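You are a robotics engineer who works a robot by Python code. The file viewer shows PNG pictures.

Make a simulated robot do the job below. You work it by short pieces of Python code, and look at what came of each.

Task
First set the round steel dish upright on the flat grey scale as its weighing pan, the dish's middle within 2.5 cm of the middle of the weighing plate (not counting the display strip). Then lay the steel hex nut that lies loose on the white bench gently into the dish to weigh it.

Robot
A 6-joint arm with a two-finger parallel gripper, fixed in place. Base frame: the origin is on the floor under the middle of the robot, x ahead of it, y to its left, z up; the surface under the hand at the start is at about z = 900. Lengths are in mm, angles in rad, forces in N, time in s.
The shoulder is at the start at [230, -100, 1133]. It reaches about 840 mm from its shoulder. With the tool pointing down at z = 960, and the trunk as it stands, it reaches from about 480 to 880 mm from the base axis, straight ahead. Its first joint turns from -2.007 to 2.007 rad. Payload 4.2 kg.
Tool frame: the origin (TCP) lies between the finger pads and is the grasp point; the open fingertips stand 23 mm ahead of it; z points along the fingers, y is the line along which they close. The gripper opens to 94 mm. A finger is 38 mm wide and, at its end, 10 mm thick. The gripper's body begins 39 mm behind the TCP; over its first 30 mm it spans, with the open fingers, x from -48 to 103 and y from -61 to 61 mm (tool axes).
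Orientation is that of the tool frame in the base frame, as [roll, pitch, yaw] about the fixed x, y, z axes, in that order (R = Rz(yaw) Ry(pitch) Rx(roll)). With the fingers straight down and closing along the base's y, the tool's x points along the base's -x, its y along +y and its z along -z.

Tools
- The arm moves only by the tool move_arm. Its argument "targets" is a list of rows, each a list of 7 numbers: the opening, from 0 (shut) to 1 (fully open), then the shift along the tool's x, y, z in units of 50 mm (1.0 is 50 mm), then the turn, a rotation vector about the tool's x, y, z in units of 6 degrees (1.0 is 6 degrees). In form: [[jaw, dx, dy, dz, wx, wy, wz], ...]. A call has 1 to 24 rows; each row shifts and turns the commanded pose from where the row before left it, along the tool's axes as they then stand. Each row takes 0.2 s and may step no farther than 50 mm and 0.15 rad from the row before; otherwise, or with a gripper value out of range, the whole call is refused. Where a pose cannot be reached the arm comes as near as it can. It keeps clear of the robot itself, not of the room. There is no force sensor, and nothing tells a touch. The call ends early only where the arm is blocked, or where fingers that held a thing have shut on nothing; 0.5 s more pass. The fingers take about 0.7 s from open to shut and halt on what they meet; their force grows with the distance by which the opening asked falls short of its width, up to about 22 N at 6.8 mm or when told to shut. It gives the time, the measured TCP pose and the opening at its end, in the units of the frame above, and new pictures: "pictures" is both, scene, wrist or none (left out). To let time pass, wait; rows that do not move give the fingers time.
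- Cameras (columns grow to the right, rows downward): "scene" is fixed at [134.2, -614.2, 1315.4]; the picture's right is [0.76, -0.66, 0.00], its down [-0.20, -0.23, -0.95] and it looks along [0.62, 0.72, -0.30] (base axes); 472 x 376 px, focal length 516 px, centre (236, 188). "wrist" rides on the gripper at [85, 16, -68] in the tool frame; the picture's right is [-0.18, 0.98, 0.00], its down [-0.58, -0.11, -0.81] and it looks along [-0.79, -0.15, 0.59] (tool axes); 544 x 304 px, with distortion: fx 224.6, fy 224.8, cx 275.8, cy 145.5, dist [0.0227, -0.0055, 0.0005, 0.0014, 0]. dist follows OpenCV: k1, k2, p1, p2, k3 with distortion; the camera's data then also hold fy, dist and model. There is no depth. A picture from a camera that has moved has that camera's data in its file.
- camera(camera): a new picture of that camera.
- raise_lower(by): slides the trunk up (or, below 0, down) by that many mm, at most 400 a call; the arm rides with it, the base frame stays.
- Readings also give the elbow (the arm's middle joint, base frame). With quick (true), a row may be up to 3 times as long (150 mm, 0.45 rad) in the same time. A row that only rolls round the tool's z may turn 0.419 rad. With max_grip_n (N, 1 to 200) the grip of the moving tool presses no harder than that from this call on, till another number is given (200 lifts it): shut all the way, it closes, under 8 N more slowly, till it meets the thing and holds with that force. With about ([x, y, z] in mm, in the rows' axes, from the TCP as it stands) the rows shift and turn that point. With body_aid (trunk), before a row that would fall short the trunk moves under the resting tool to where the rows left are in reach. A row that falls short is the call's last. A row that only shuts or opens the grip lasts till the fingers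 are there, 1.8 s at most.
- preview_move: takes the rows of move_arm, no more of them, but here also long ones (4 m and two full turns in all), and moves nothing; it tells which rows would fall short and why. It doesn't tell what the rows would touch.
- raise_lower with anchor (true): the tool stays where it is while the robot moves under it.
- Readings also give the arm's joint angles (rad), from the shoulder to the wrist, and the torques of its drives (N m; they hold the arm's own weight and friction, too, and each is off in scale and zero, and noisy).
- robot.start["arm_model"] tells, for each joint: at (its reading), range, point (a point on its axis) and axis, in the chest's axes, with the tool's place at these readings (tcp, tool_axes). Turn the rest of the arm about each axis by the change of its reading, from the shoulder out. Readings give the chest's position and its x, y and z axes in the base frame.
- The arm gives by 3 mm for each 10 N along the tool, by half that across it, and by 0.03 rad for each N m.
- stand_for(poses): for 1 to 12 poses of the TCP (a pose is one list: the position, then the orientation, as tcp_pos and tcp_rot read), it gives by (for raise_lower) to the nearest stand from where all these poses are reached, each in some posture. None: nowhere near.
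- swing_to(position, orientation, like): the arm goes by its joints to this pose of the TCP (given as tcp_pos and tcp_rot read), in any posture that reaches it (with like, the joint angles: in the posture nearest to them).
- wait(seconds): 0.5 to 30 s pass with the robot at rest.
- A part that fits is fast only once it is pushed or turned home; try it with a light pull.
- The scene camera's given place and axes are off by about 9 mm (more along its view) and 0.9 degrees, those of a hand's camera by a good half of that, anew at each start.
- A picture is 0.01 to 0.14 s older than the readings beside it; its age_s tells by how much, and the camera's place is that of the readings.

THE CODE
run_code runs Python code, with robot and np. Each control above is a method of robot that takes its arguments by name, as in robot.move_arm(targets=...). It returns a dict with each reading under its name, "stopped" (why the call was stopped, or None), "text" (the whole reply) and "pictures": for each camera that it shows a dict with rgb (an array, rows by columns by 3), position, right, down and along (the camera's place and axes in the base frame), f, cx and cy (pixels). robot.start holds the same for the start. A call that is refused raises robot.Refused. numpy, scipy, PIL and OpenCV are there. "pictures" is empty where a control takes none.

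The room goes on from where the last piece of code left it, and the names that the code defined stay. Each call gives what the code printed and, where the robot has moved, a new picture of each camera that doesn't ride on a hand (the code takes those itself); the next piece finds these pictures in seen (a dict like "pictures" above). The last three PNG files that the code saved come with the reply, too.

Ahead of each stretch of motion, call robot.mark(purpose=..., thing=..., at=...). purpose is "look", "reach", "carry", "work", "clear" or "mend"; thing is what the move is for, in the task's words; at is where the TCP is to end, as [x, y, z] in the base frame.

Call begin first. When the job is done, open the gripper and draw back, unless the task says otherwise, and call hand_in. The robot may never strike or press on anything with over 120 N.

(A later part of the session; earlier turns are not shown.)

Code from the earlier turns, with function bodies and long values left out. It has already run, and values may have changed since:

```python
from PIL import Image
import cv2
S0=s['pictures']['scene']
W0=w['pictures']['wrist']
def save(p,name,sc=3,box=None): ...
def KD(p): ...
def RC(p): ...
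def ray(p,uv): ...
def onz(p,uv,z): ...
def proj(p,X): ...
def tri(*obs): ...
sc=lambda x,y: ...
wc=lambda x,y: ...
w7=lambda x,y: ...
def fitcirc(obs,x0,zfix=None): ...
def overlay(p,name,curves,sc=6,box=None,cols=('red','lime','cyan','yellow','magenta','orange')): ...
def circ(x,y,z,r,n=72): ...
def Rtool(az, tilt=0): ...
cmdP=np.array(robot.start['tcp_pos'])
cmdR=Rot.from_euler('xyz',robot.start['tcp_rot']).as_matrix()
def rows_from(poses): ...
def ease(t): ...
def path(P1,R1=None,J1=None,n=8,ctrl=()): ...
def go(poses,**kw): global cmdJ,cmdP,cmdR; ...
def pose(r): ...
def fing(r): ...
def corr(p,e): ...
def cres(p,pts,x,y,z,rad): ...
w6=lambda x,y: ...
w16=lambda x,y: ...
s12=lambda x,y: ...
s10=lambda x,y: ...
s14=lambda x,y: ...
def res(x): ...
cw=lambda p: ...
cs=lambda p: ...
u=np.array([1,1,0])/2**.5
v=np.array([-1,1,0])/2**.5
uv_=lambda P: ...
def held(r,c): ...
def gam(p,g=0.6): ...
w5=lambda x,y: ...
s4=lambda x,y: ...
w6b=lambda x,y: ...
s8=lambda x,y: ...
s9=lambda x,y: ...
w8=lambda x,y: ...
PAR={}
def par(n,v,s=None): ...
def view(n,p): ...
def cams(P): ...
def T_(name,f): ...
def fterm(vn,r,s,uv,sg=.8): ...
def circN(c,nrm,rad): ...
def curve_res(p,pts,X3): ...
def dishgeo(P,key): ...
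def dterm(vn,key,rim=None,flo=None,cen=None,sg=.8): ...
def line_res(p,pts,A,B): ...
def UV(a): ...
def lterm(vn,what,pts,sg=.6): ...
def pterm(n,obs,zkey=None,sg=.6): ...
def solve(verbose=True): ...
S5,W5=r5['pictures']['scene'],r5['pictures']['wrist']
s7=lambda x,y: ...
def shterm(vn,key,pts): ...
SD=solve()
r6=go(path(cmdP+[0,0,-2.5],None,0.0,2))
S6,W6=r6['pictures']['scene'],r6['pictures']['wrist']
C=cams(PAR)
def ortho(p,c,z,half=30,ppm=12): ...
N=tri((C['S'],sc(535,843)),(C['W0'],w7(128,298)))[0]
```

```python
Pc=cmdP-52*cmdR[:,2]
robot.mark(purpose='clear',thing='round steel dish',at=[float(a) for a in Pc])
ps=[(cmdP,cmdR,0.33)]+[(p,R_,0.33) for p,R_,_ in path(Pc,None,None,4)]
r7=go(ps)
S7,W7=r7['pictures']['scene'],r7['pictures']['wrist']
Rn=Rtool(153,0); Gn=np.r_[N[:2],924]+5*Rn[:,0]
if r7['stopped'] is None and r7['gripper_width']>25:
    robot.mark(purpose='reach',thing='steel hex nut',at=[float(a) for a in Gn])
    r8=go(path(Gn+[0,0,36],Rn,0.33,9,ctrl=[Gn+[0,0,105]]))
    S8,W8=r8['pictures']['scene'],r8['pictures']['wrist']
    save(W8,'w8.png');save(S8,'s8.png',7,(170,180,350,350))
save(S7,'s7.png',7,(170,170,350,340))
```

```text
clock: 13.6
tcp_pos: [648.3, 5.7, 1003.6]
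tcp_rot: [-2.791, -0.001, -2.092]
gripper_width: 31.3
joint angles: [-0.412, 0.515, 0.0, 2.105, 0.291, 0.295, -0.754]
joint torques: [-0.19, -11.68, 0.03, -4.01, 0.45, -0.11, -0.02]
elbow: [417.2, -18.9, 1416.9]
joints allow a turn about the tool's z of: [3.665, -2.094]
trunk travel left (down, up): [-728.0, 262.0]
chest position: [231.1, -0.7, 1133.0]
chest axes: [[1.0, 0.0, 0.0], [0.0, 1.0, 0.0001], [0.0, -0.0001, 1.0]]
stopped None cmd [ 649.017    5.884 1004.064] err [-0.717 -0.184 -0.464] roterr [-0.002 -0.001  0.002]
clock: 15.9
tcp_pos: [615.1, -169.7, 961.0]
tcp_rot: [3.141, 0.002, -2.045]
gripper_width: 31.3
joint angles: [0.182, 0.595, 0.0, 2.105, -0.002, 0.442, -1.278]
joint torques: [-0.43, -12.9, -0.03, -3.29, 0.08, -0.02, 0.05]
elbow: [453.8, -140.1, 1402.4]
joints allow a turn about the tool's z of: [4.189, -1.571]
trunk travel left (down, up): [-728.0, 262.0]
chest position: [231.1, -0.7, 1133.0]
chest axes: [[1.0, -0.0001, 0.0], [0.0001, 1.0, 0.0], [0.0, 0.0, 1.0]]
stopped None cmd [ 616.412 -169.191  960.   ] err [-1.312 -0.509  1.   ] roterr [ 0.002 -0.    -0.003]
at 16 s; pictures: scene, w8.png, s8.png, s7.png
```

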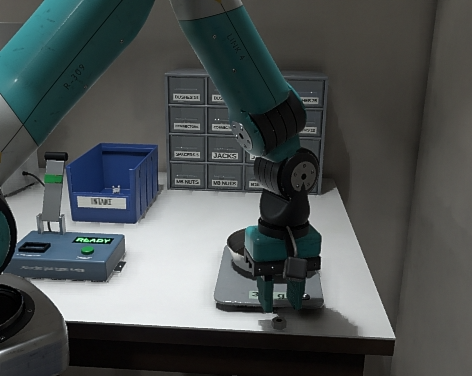

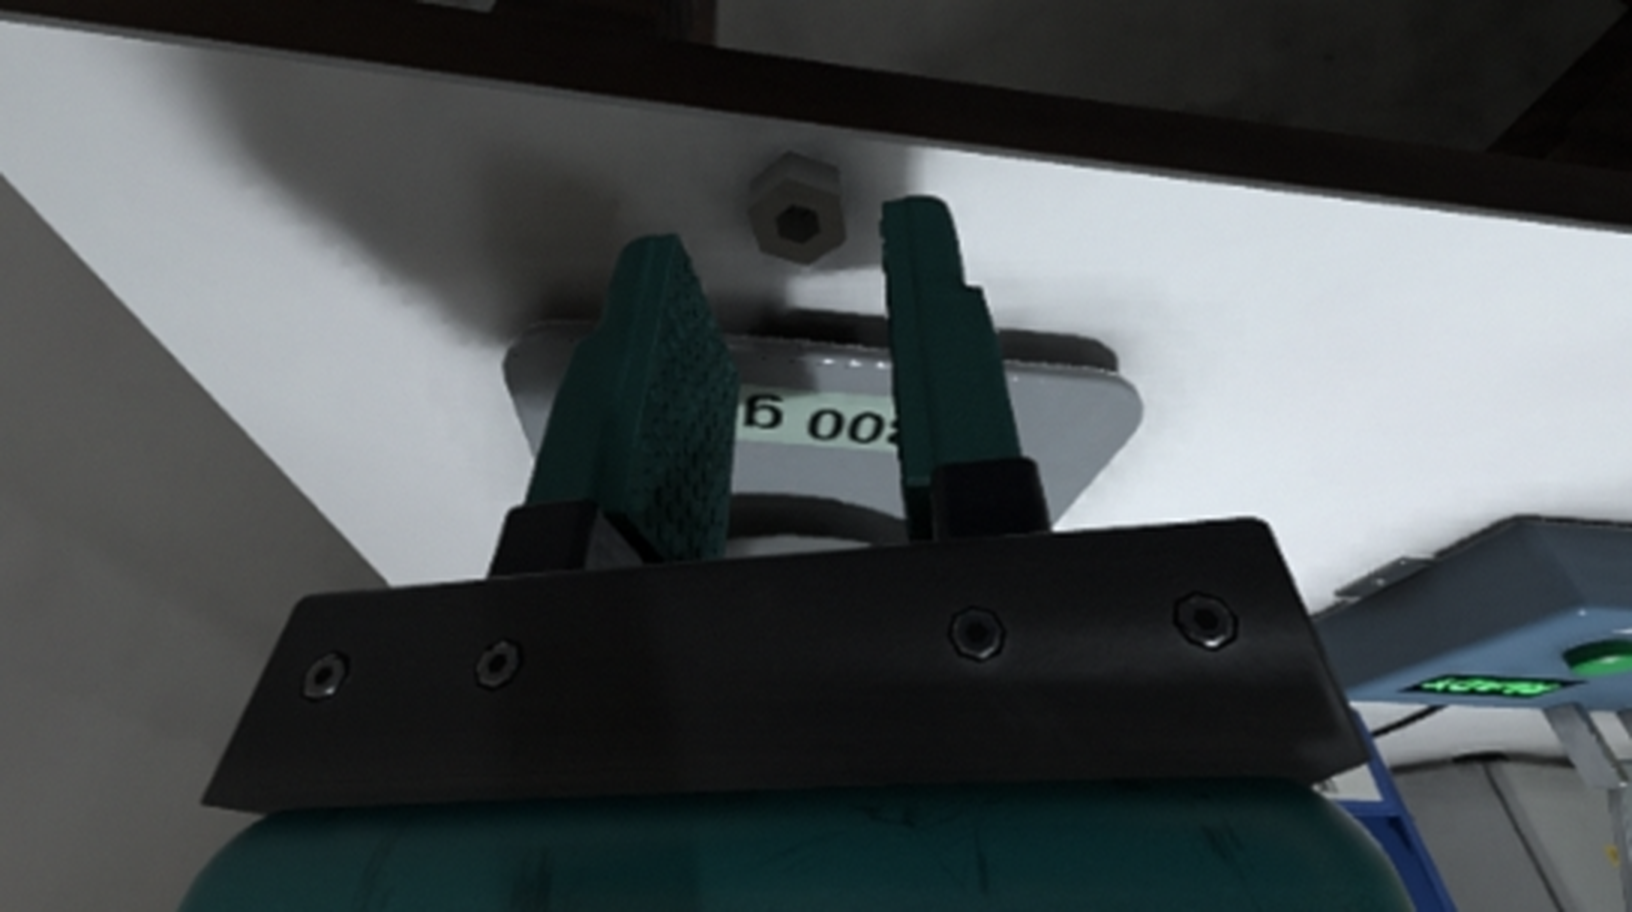

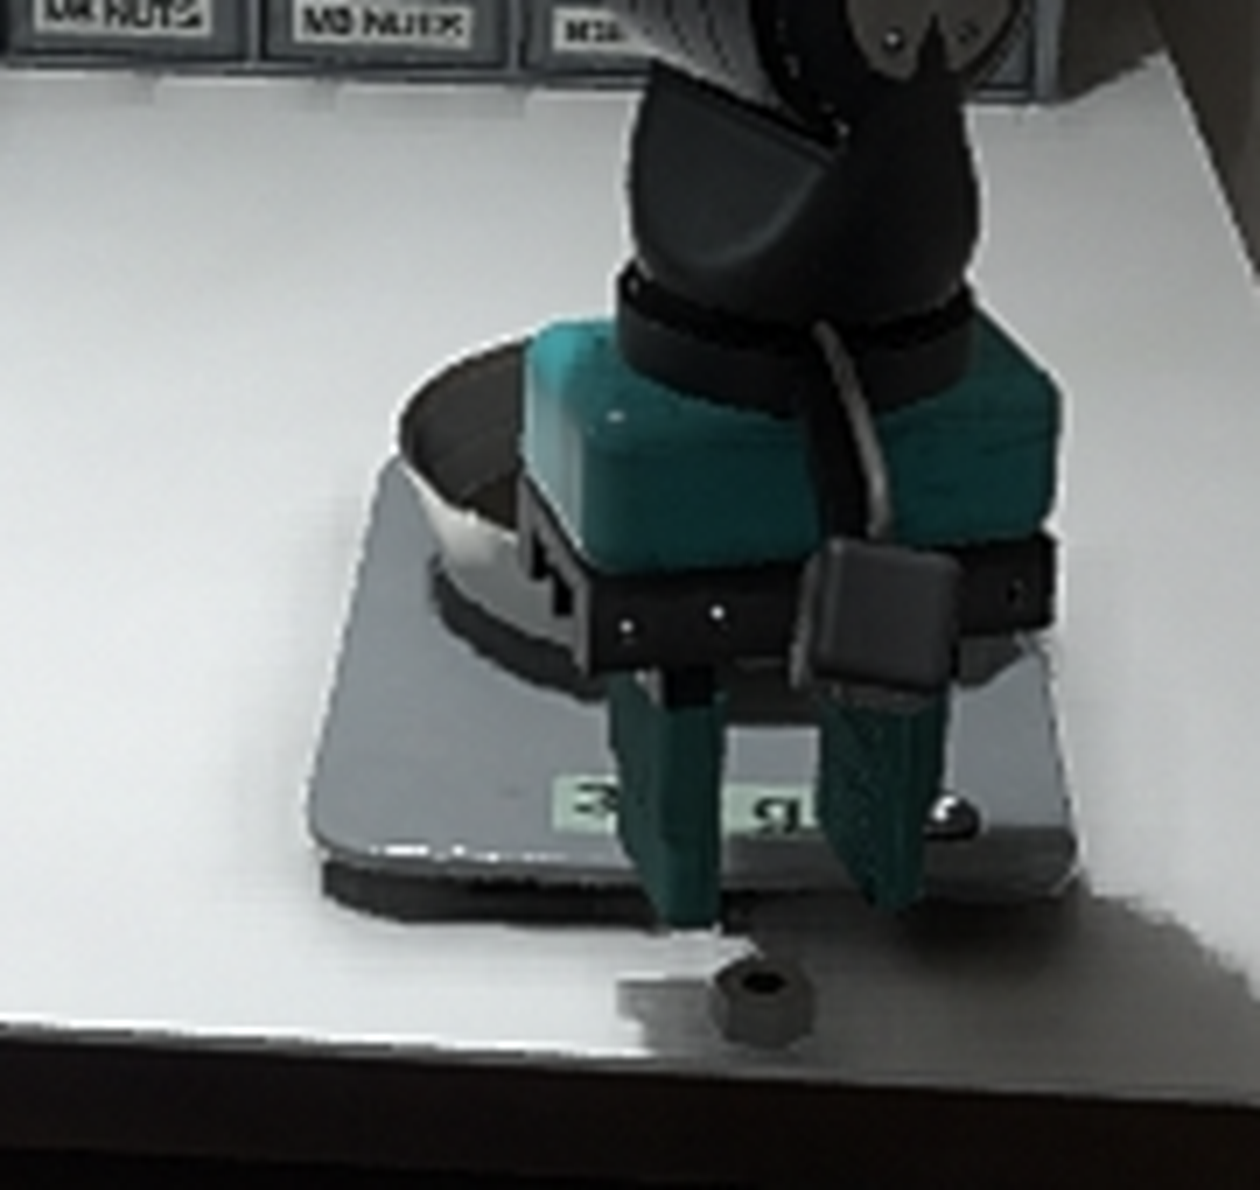

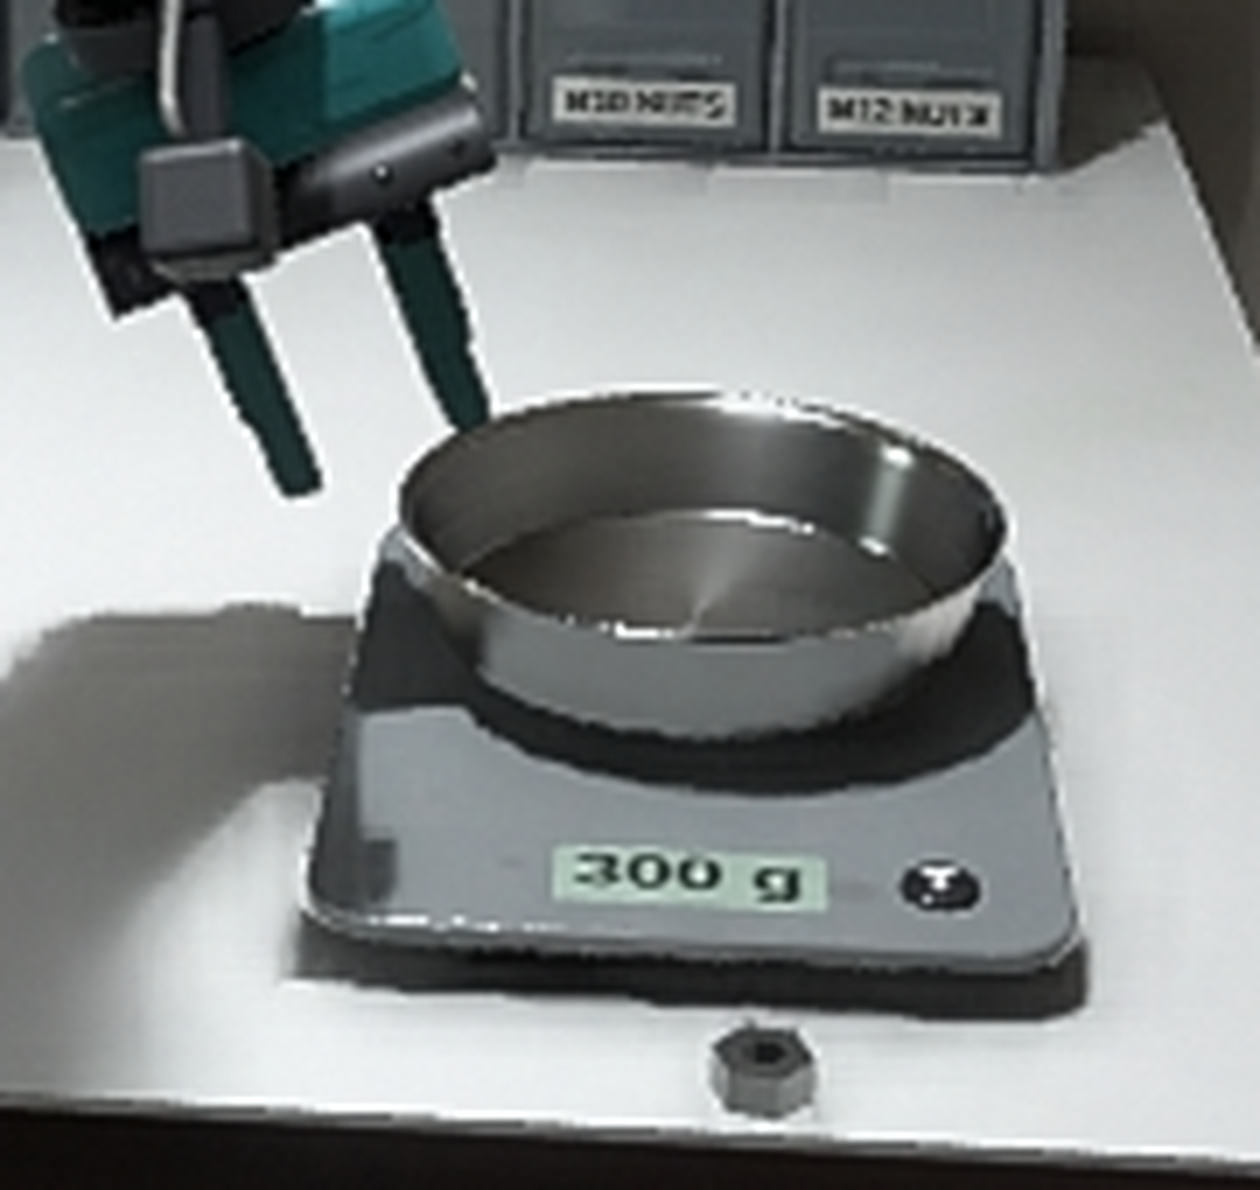

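```python
save(gam(W8,.55),'n0.png',20,(238,36,296,96));save(gam(W8,.7),'n1.png',7,(160,30,390,190));save(gam(S7,.8),'n2.png',12,(200,215,330,285))
```

```text
at 16 s; pictures: n0.png, n1.png, n2.png
```

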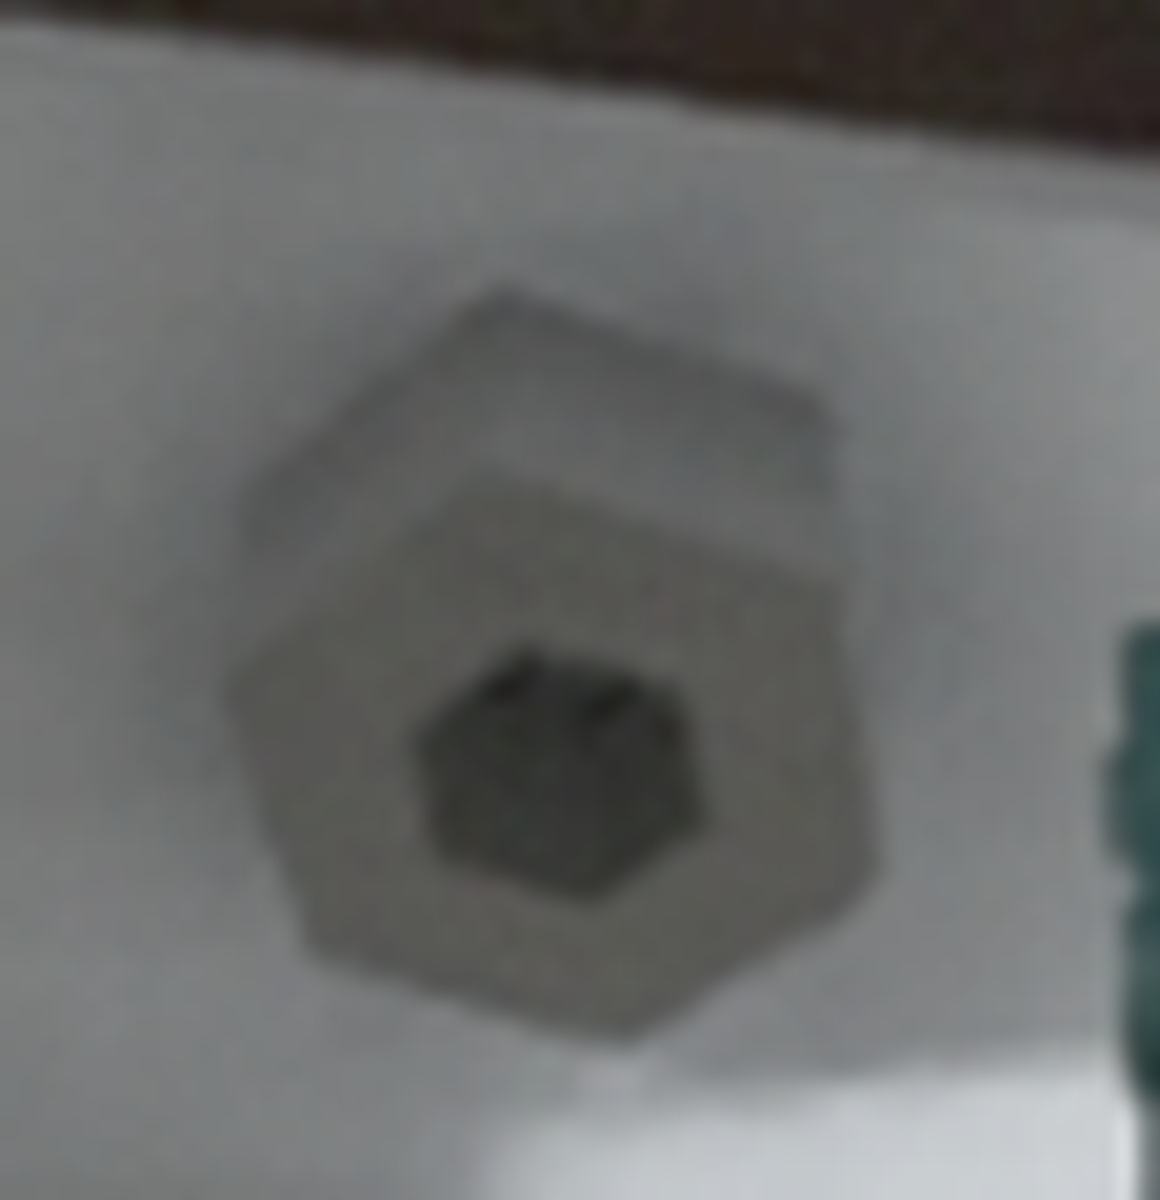

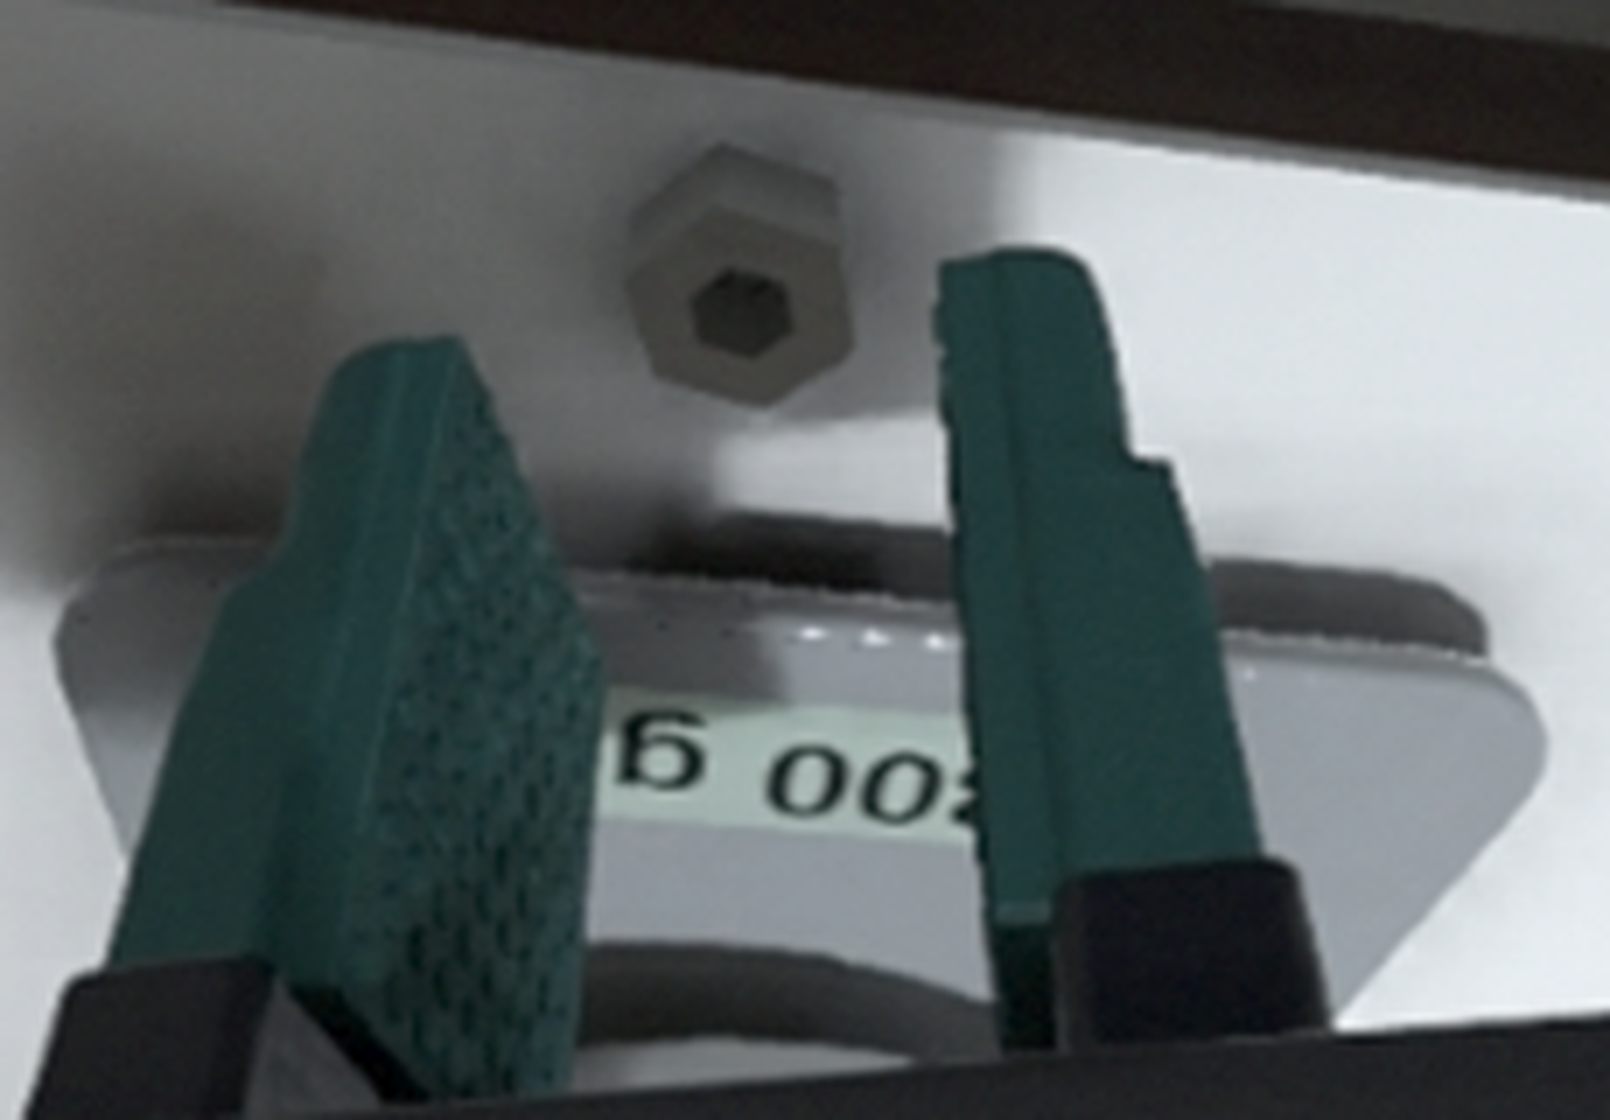

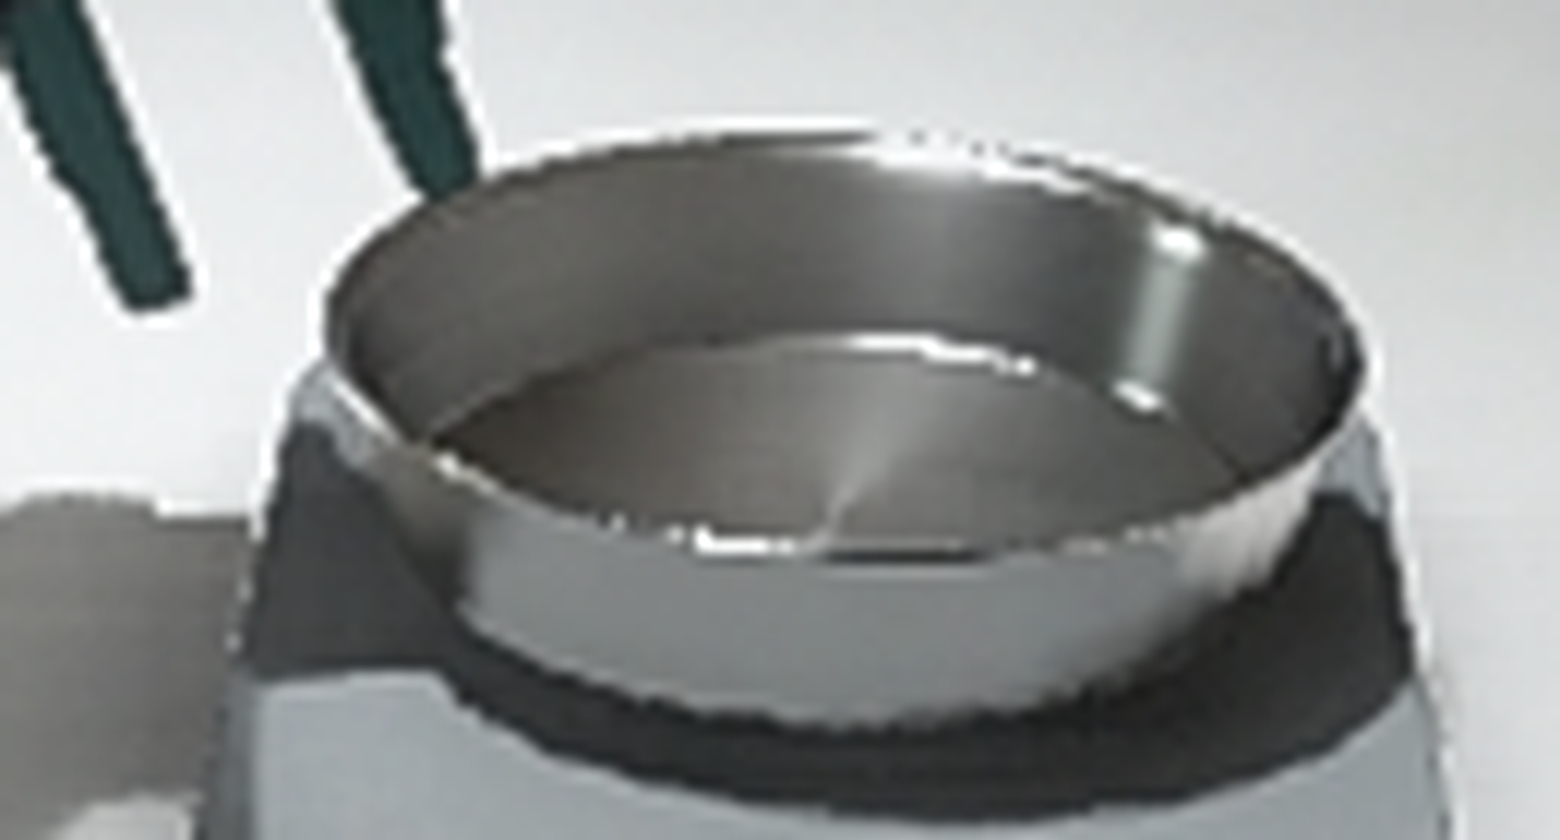

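```python
w20=lambda x,y:(238+x/20,36+y/20); w7b=lambda x,y:(160+x/7,30+y/7); s12b=lambda x,y:(200+x/12,215+y/12); s30=lambda x,y:(264+x/30,308+y/30); w36=lambda x,y:(166+x/36,30+y/36)
view('W8',W8);par('nut',[619,-165,10,11,243]);par('D7',[723,-39,929,0,0],[50,50,50,.1,.1])
def nutv(P,k,top):
    x,y,h,rad,a=P['nut'];a=np.radians(a+60*k);return np.array([x+rad*np.cos(a),y+rad*np.sin(a),P['zb'][0]+h*top])
NO=[('W8',0,1,w20(488,462)),('W8',1,1,w20(222,690)),('W8',2,1,w20(312,960)),('W8',3,1,w20(625,1052)),('W8',4,1,w20(885,880)),('W8',5,1,w20(835,585)),
    ('W8',0,0,w20(510,282)),('W8',1,0,w20(240,505)),('W8',5,0,w20(830,405)),
    ('S',0,0,s30(495,660)),('S',5,0,s30(300,610)),('S',4,1,s30(232,348)),('S',1,1,s30(668,405)),('S',2,1,s30(590,275)),
    ('W0',0,1,w36(208,415)),('W0',1,1,w36(325,618)),('W0',2,1,w36(540,668)),('W0',5,0,w36(355,182)),('W0',4,0,w36(560,232))]
T_('nut',lambda P,C:np.ravel([proj(C[a],nutv(P,k,t))[0]-q for a,k,t,q in NO])/.6)
lterm('W8','front',[w7b(1600,200),w7b(1060,130),wc(5,20),wc(1625,233)]);lterm('W8','bright',[wc(0,175),wc(388,583)]);lterm('W8','left',[w7b(1520,795),w7b(1345,1015)]);lterm('W8','right',[w7b(68,690),w7b(125,860)])
fterm('W8',r8,(1,-1),w7b(460,336));fterm('W8',r8,(1,1),w7b(943,262));fterm('S',r7,(1,1),s12b(195,296));fterm('S',r8,(1,1),(170+717/7,180+927/7));fterm('S',r8,(1,-1),(170+882/7,180+915/7))
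dterm('S','D7',[s12b(*q) for q in[(325,325),(400,222),(560,158),(780,130),(1020,155),(1250,235),(1368,375),(1280,478),(1100,542),(900,560),(730,548),(450,464)]],[s12b(*q) for q in[(480,415),(640,358),(890,340),(1020,366),(1230,462)]])
SD=solve()
for k in('fin','dish','zs','zb','nut','D7','sc','bn','ang'):print(k,PAR[k],SD[k])
C=cams(PAR);U,V=UV(PAR['ang'][0]);print('dish uv',PAR['D7'][:3]@U,PAR['D7'][:3]@V,'disp',[PAR[k]@U[:2] for k in('d1','d2')])
print('near edge',[onz(C['W8'],w7b(*q),z)@U for q in[(850,595),(1350,642)] for z in(913,917)],'nut u',PAR['nut'][:2]@U[:2])
P8,R8=pose(r8);print('nut in tool',R8.T@(np.r_[PAR['nut'][:2],PAR['zb']]-P8))
print('finger u max',max((P8+R8@[-19,s*(15.7+14),0])@U for s in(-1,1)))
```

```text
rms 0.5008992113098601 [('fingS', 1.5), ('rimW1', 1.5), ('leftW8', 1.8), ('fingS', 1.8)]
fin [-0.386  0.941  0.061] [0.209 0.203 0.644]
dish [930.52   49.459 940.59   74.944 910.824  63.071] [0.824 0.482 0.88  0.368 0.958 0.414]
zs [916.401] [0.814]
zb [898.282] [0.943]
nut [ 619.441 -165.668    9.288   10.988  242.569] [0.464 0.508 0.389 0.148 0.689]
D7 [727.626 -36.837 926.833   0.004  -0.005] [5.822 5.621 3.663 0.098 0.098]
sc [ 351.405  569.905 -623.988 -455.667] [2.149 2.296 1.467 1.573]
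bn [ 306.832 -717.599] [1.353 1.347]
ang [45.101 44.841] [0.199 0.123]
dish uv 487.50866579065826 -541.4161118100432 disp [np.float64(363.1464376388924), np.float64(386.8298834221679)]
near edge [np.float64(348.8618756826527), np.float64(344.68642382080134), np.float64(349.3841952195722), np.float64(345.1903286516561)] nut u 319.88811903201787
nut in tool [-5.444 -2.058 62.728]
finger u max 341.10972539688424
at 16 s; pictures: none, as the robot has not moved
```

```python
Gn=cmdP+2*Rn[:,0]-2*Rn[:,1];Gn[2]=923.0
robot.mark(purpose='reach',thing='steel hex nut',at=[float(a) for a in Gn])
r9=go(path(Gn,None,None,5,ctrl=[Gn+[0,0,25]]))
S9,W9=r9['pictures']['scene'],r9['pictures']['wrist']
def cw(p):
    q=corr(p,PAR['ew']);i=PAR['iw'];q['f']*=1+i[0];q['fy']*=1+i[0];q['cx']+=i[1];q['cy']+=i[2];return q
NV=np.array([nutv(PAR,k,t) for k in range(6) for t in(0,1)])
overlay(gam(cw(W9),.6),'w9.png',[NV,fing(r9)],6,(160,20,390,190));save(gam(S9,.7),'s9.png',10,(225,260,340,350))
```

```text
clock: 17.1
tcp_pos: [615.8, -171.9, 922.9]
tcp_rot: [3.141, 0.002, -2.045]
gripper_width: 31.3
joint angles: [0.185, 0.691, 0.0, 2.098, -0.002, 0.353, -1.283]
joint torques: [-0.44, -13.37, -0.03, -2.85, 0.02, -0.02, 0.04]
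elbow: [478.9, -144.1, 1379.8]
joints allow a turn about the tool's z of: [4.189, -1.571]
trunk travel left (down, up): [-728.0, 262.0]
chest position: [231.2, -0.6, 1132.9]
chest axes: [[1.0, 0.0, -0.0001], [0.0, 1.0, 0.0], [0.0001, 0.0, 1.0]]
stopped None cmd [ 617.286 -171.881  923.   ] err [-1.486 -0.019 -0.1  ] roterr [ 0.002 -0.    -0.003]
at 17 s; pictures: scene, w9.png, s9.png
```

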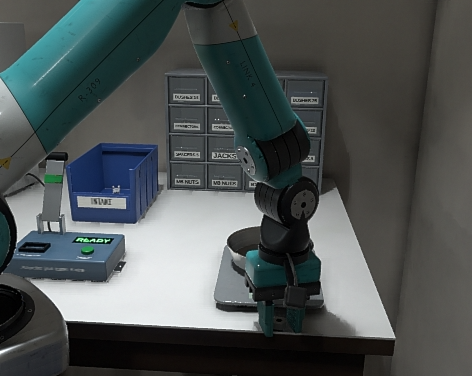

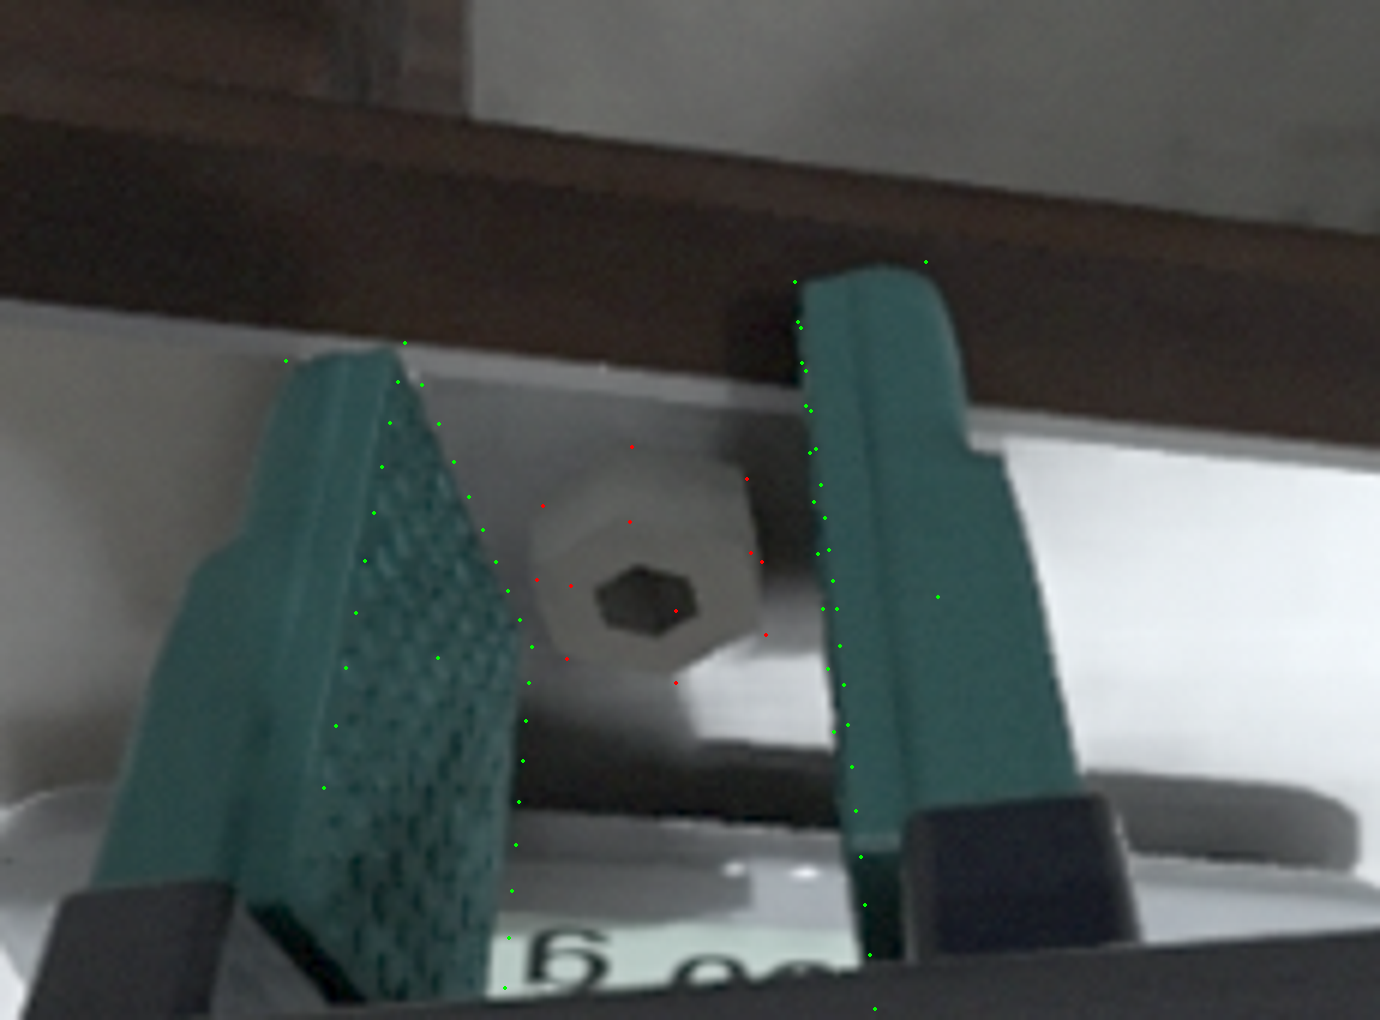

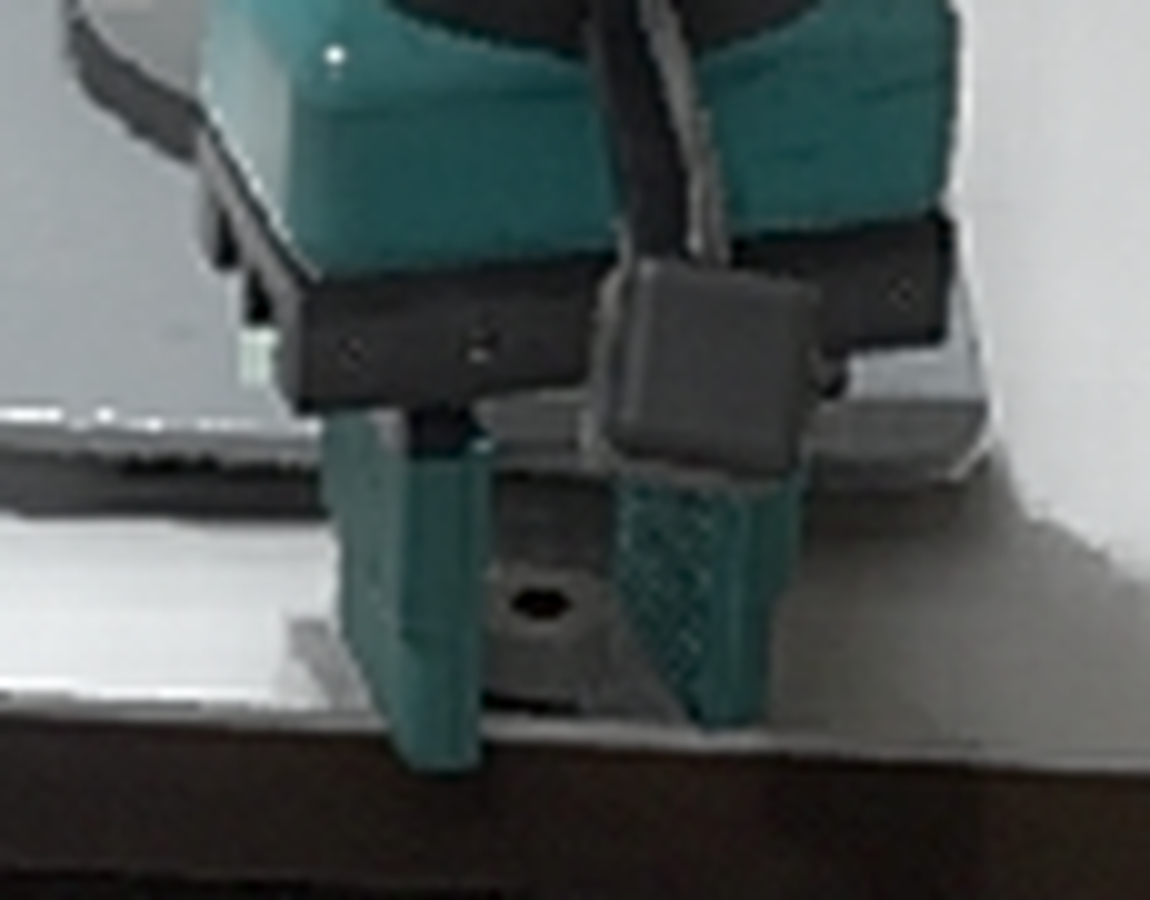

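```python
r10=go([(cmdP,cmdR,0.0)])
W10=r10['pictures']['wrist']
overlay(gam(cw(W10),.6),'w10.png',[NV],6,(160,20,390,190))
if 15<r10['gripper_width']<22:
    Pl=np.array([724,-38.5,954.5])+6*Rn[:,0]
    robot.mark(purpose='carry',thing='steel hex nut',at=[float(a) for a in Pl])
    r11=go(path(Pl,None,0.0,16,ctrl=[cmdP+[0,0,120],Pl+[0,0,90]]))
    S11,W11=r11['pictures']['scene'],r11['pictures']['wrist']
    save(gam(W11,.6),'w11.png');save(S11,'s11.png',7,(170,180,350,350))
```

```text
clock: 17.7
tcp_pos: [615.7, -171.9, 922.9]
tcp_rot: [3.141, 0.002, -2.045]
gripper_width: 20.9
joint angles: [0.185, 0.691, 0.0, 2.098, -0.002, 0.353, -1.283]
joint torques: [0.04, -13.27, -0.04, -3.14, 0.01, 0.01, 0.01]
elbow: [478.9, -144.1, 1379.8]
joints allow a turn about the tool's z of: [4.189, -1.571]
trunk travel left (down, up): [-728.0, 262.0]
chest position: [231.2, -0.7, 1133.0]
chest axes: [[1.0, 0.0, -0.0001], [0.0, 1.0, 0.0001], [0.0001, -0.0001, 1.0]]
stopped None cmd [ 617.286 -171.881  923.   ] err [-1.586 -0.019 -0.1  ] roterr [ 0.002 -0.    -0.003]
clock: 19.5
tcp_pos: [644.8, -137.2, 1005.6]
tcp_rot: [3.141, 0.001, -2.045]
gripper_width: 0.1
joint angles: [0.089, 0.529, 0.0, 1.998, 0.0, 0.614, -1.187]
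joint torques: [0.54, -12.74, -0.08, -4.29, -0.06, -0.02, -0.01]
elbow: [436.7, -117.4, 1416.6]
joints allow a turn about the tool's z of: [4.189, -1.745]
trunk travel left (down, up): [-728.0, 262.0]
chest position: [231.1, -0.7, 1133.0]
chest axes: [[1.0, -0.0001, 0.0], [0.0001, 1.0, 0.0001], [0.0, -0.0001, 1.0]]
stopped in row 7: the held thing left the tool; the commanded pose is now the measured one
stopped stopped in row 7: the held thing left the tool; the commanded pose is now the measured one cmd [721.276 -43.846 954.5  ] err [-76.476 -93.354  51.1  ] roterr [ 0.001  0.    -0.003]
at 20 s; pictures: scene, w10.png, w11.png, s11.png
```

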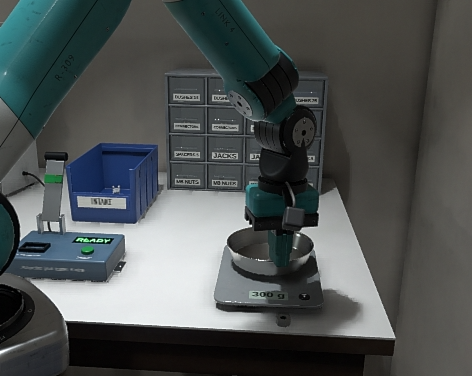

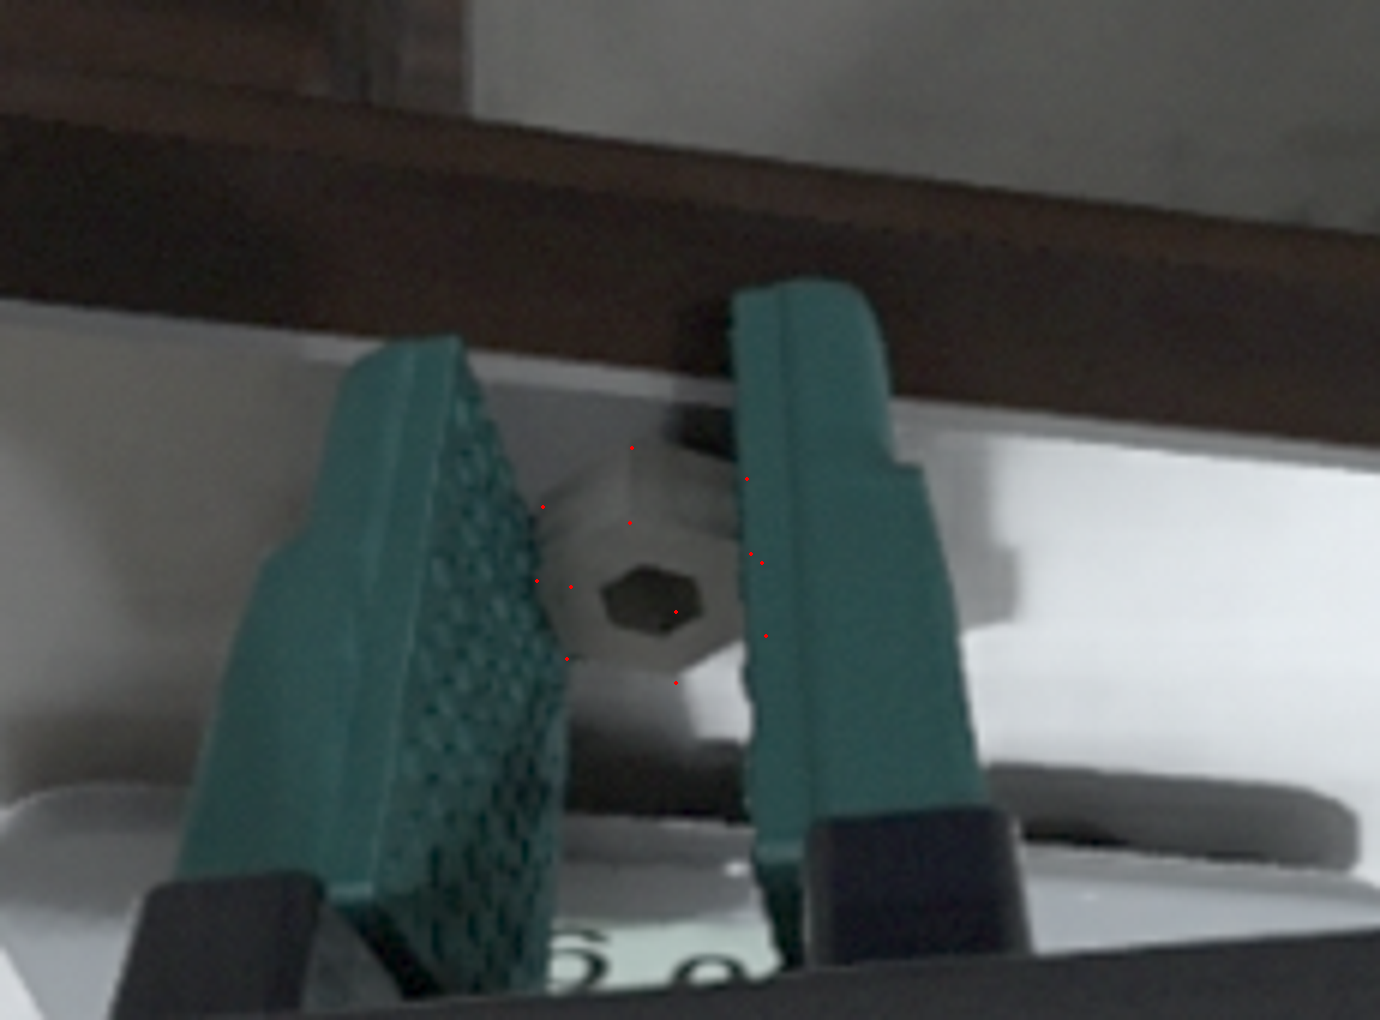

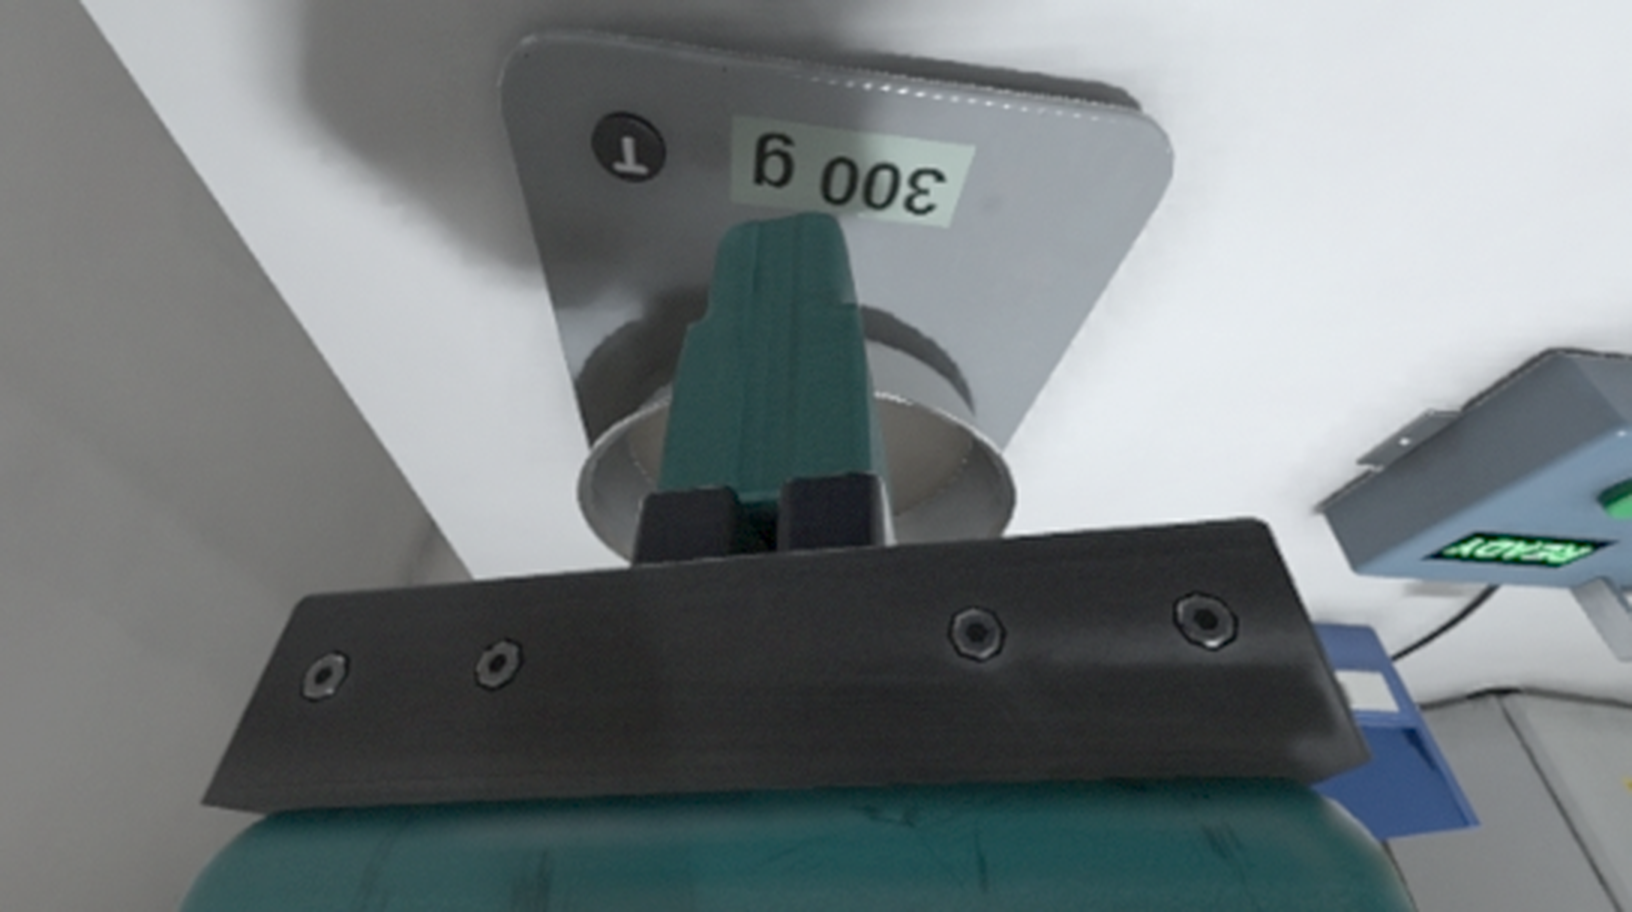

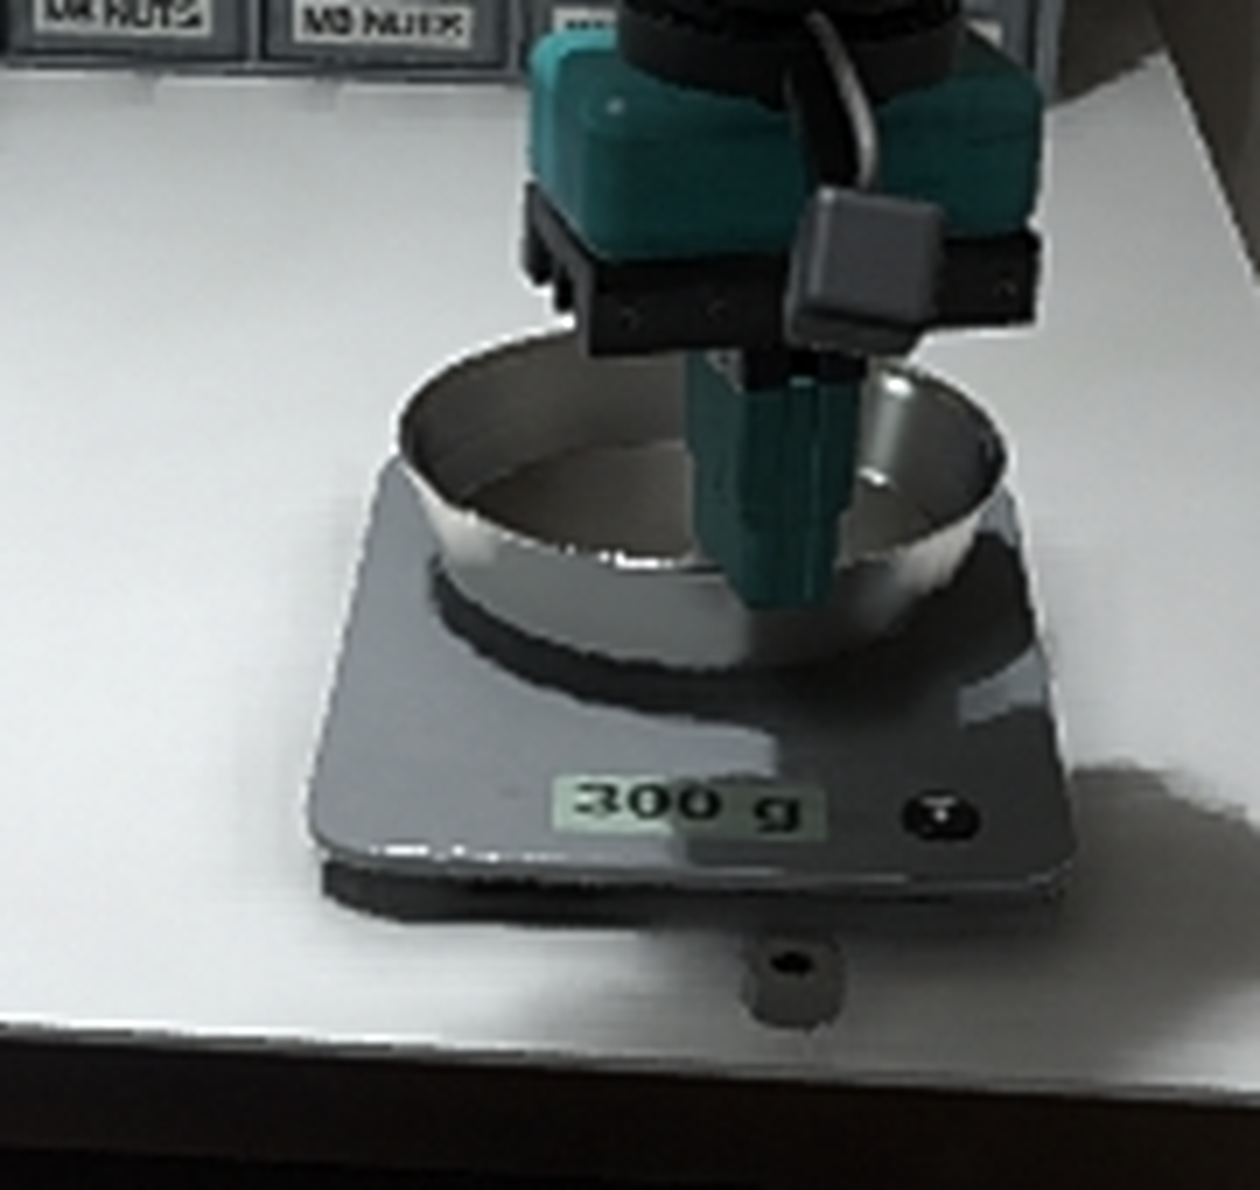

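```python
cmdP,cmdR=pose(r11);cmdJ=0.0
S12=robot.camera(camera='scene')['pictures']['scene']
save(gam(S12,.6),'n0.png',30,(266,304,300,334))
save(gam(W9,.5),'n1.png',16,(215,60,305,145));save(gam(W10,.5),'n2.png',16,(215,60,305,145))
print({k:a for k,a in W10.items() if k!='rgb'})
```

```text
{'position': array([ 561.9, -241.1,  992.1]), 'right': array([-0.791,  0.611,  0.001]), 'down': array([0.361, 0.466, 0.808]), 'along': array([ 0.493,  0.64 , -0.59 ]), 'f': 224.6, 'cx': 275.8, 'cy': 145.5, 'fy': 224.8, 'dist': array([ 0.023, -0.005,  0.001,  0.001,  0.   ]), 'model': 'radial', 'age_s': 0.039}
at 20 s; pictures: n0.png, n1.png, n2.png
```

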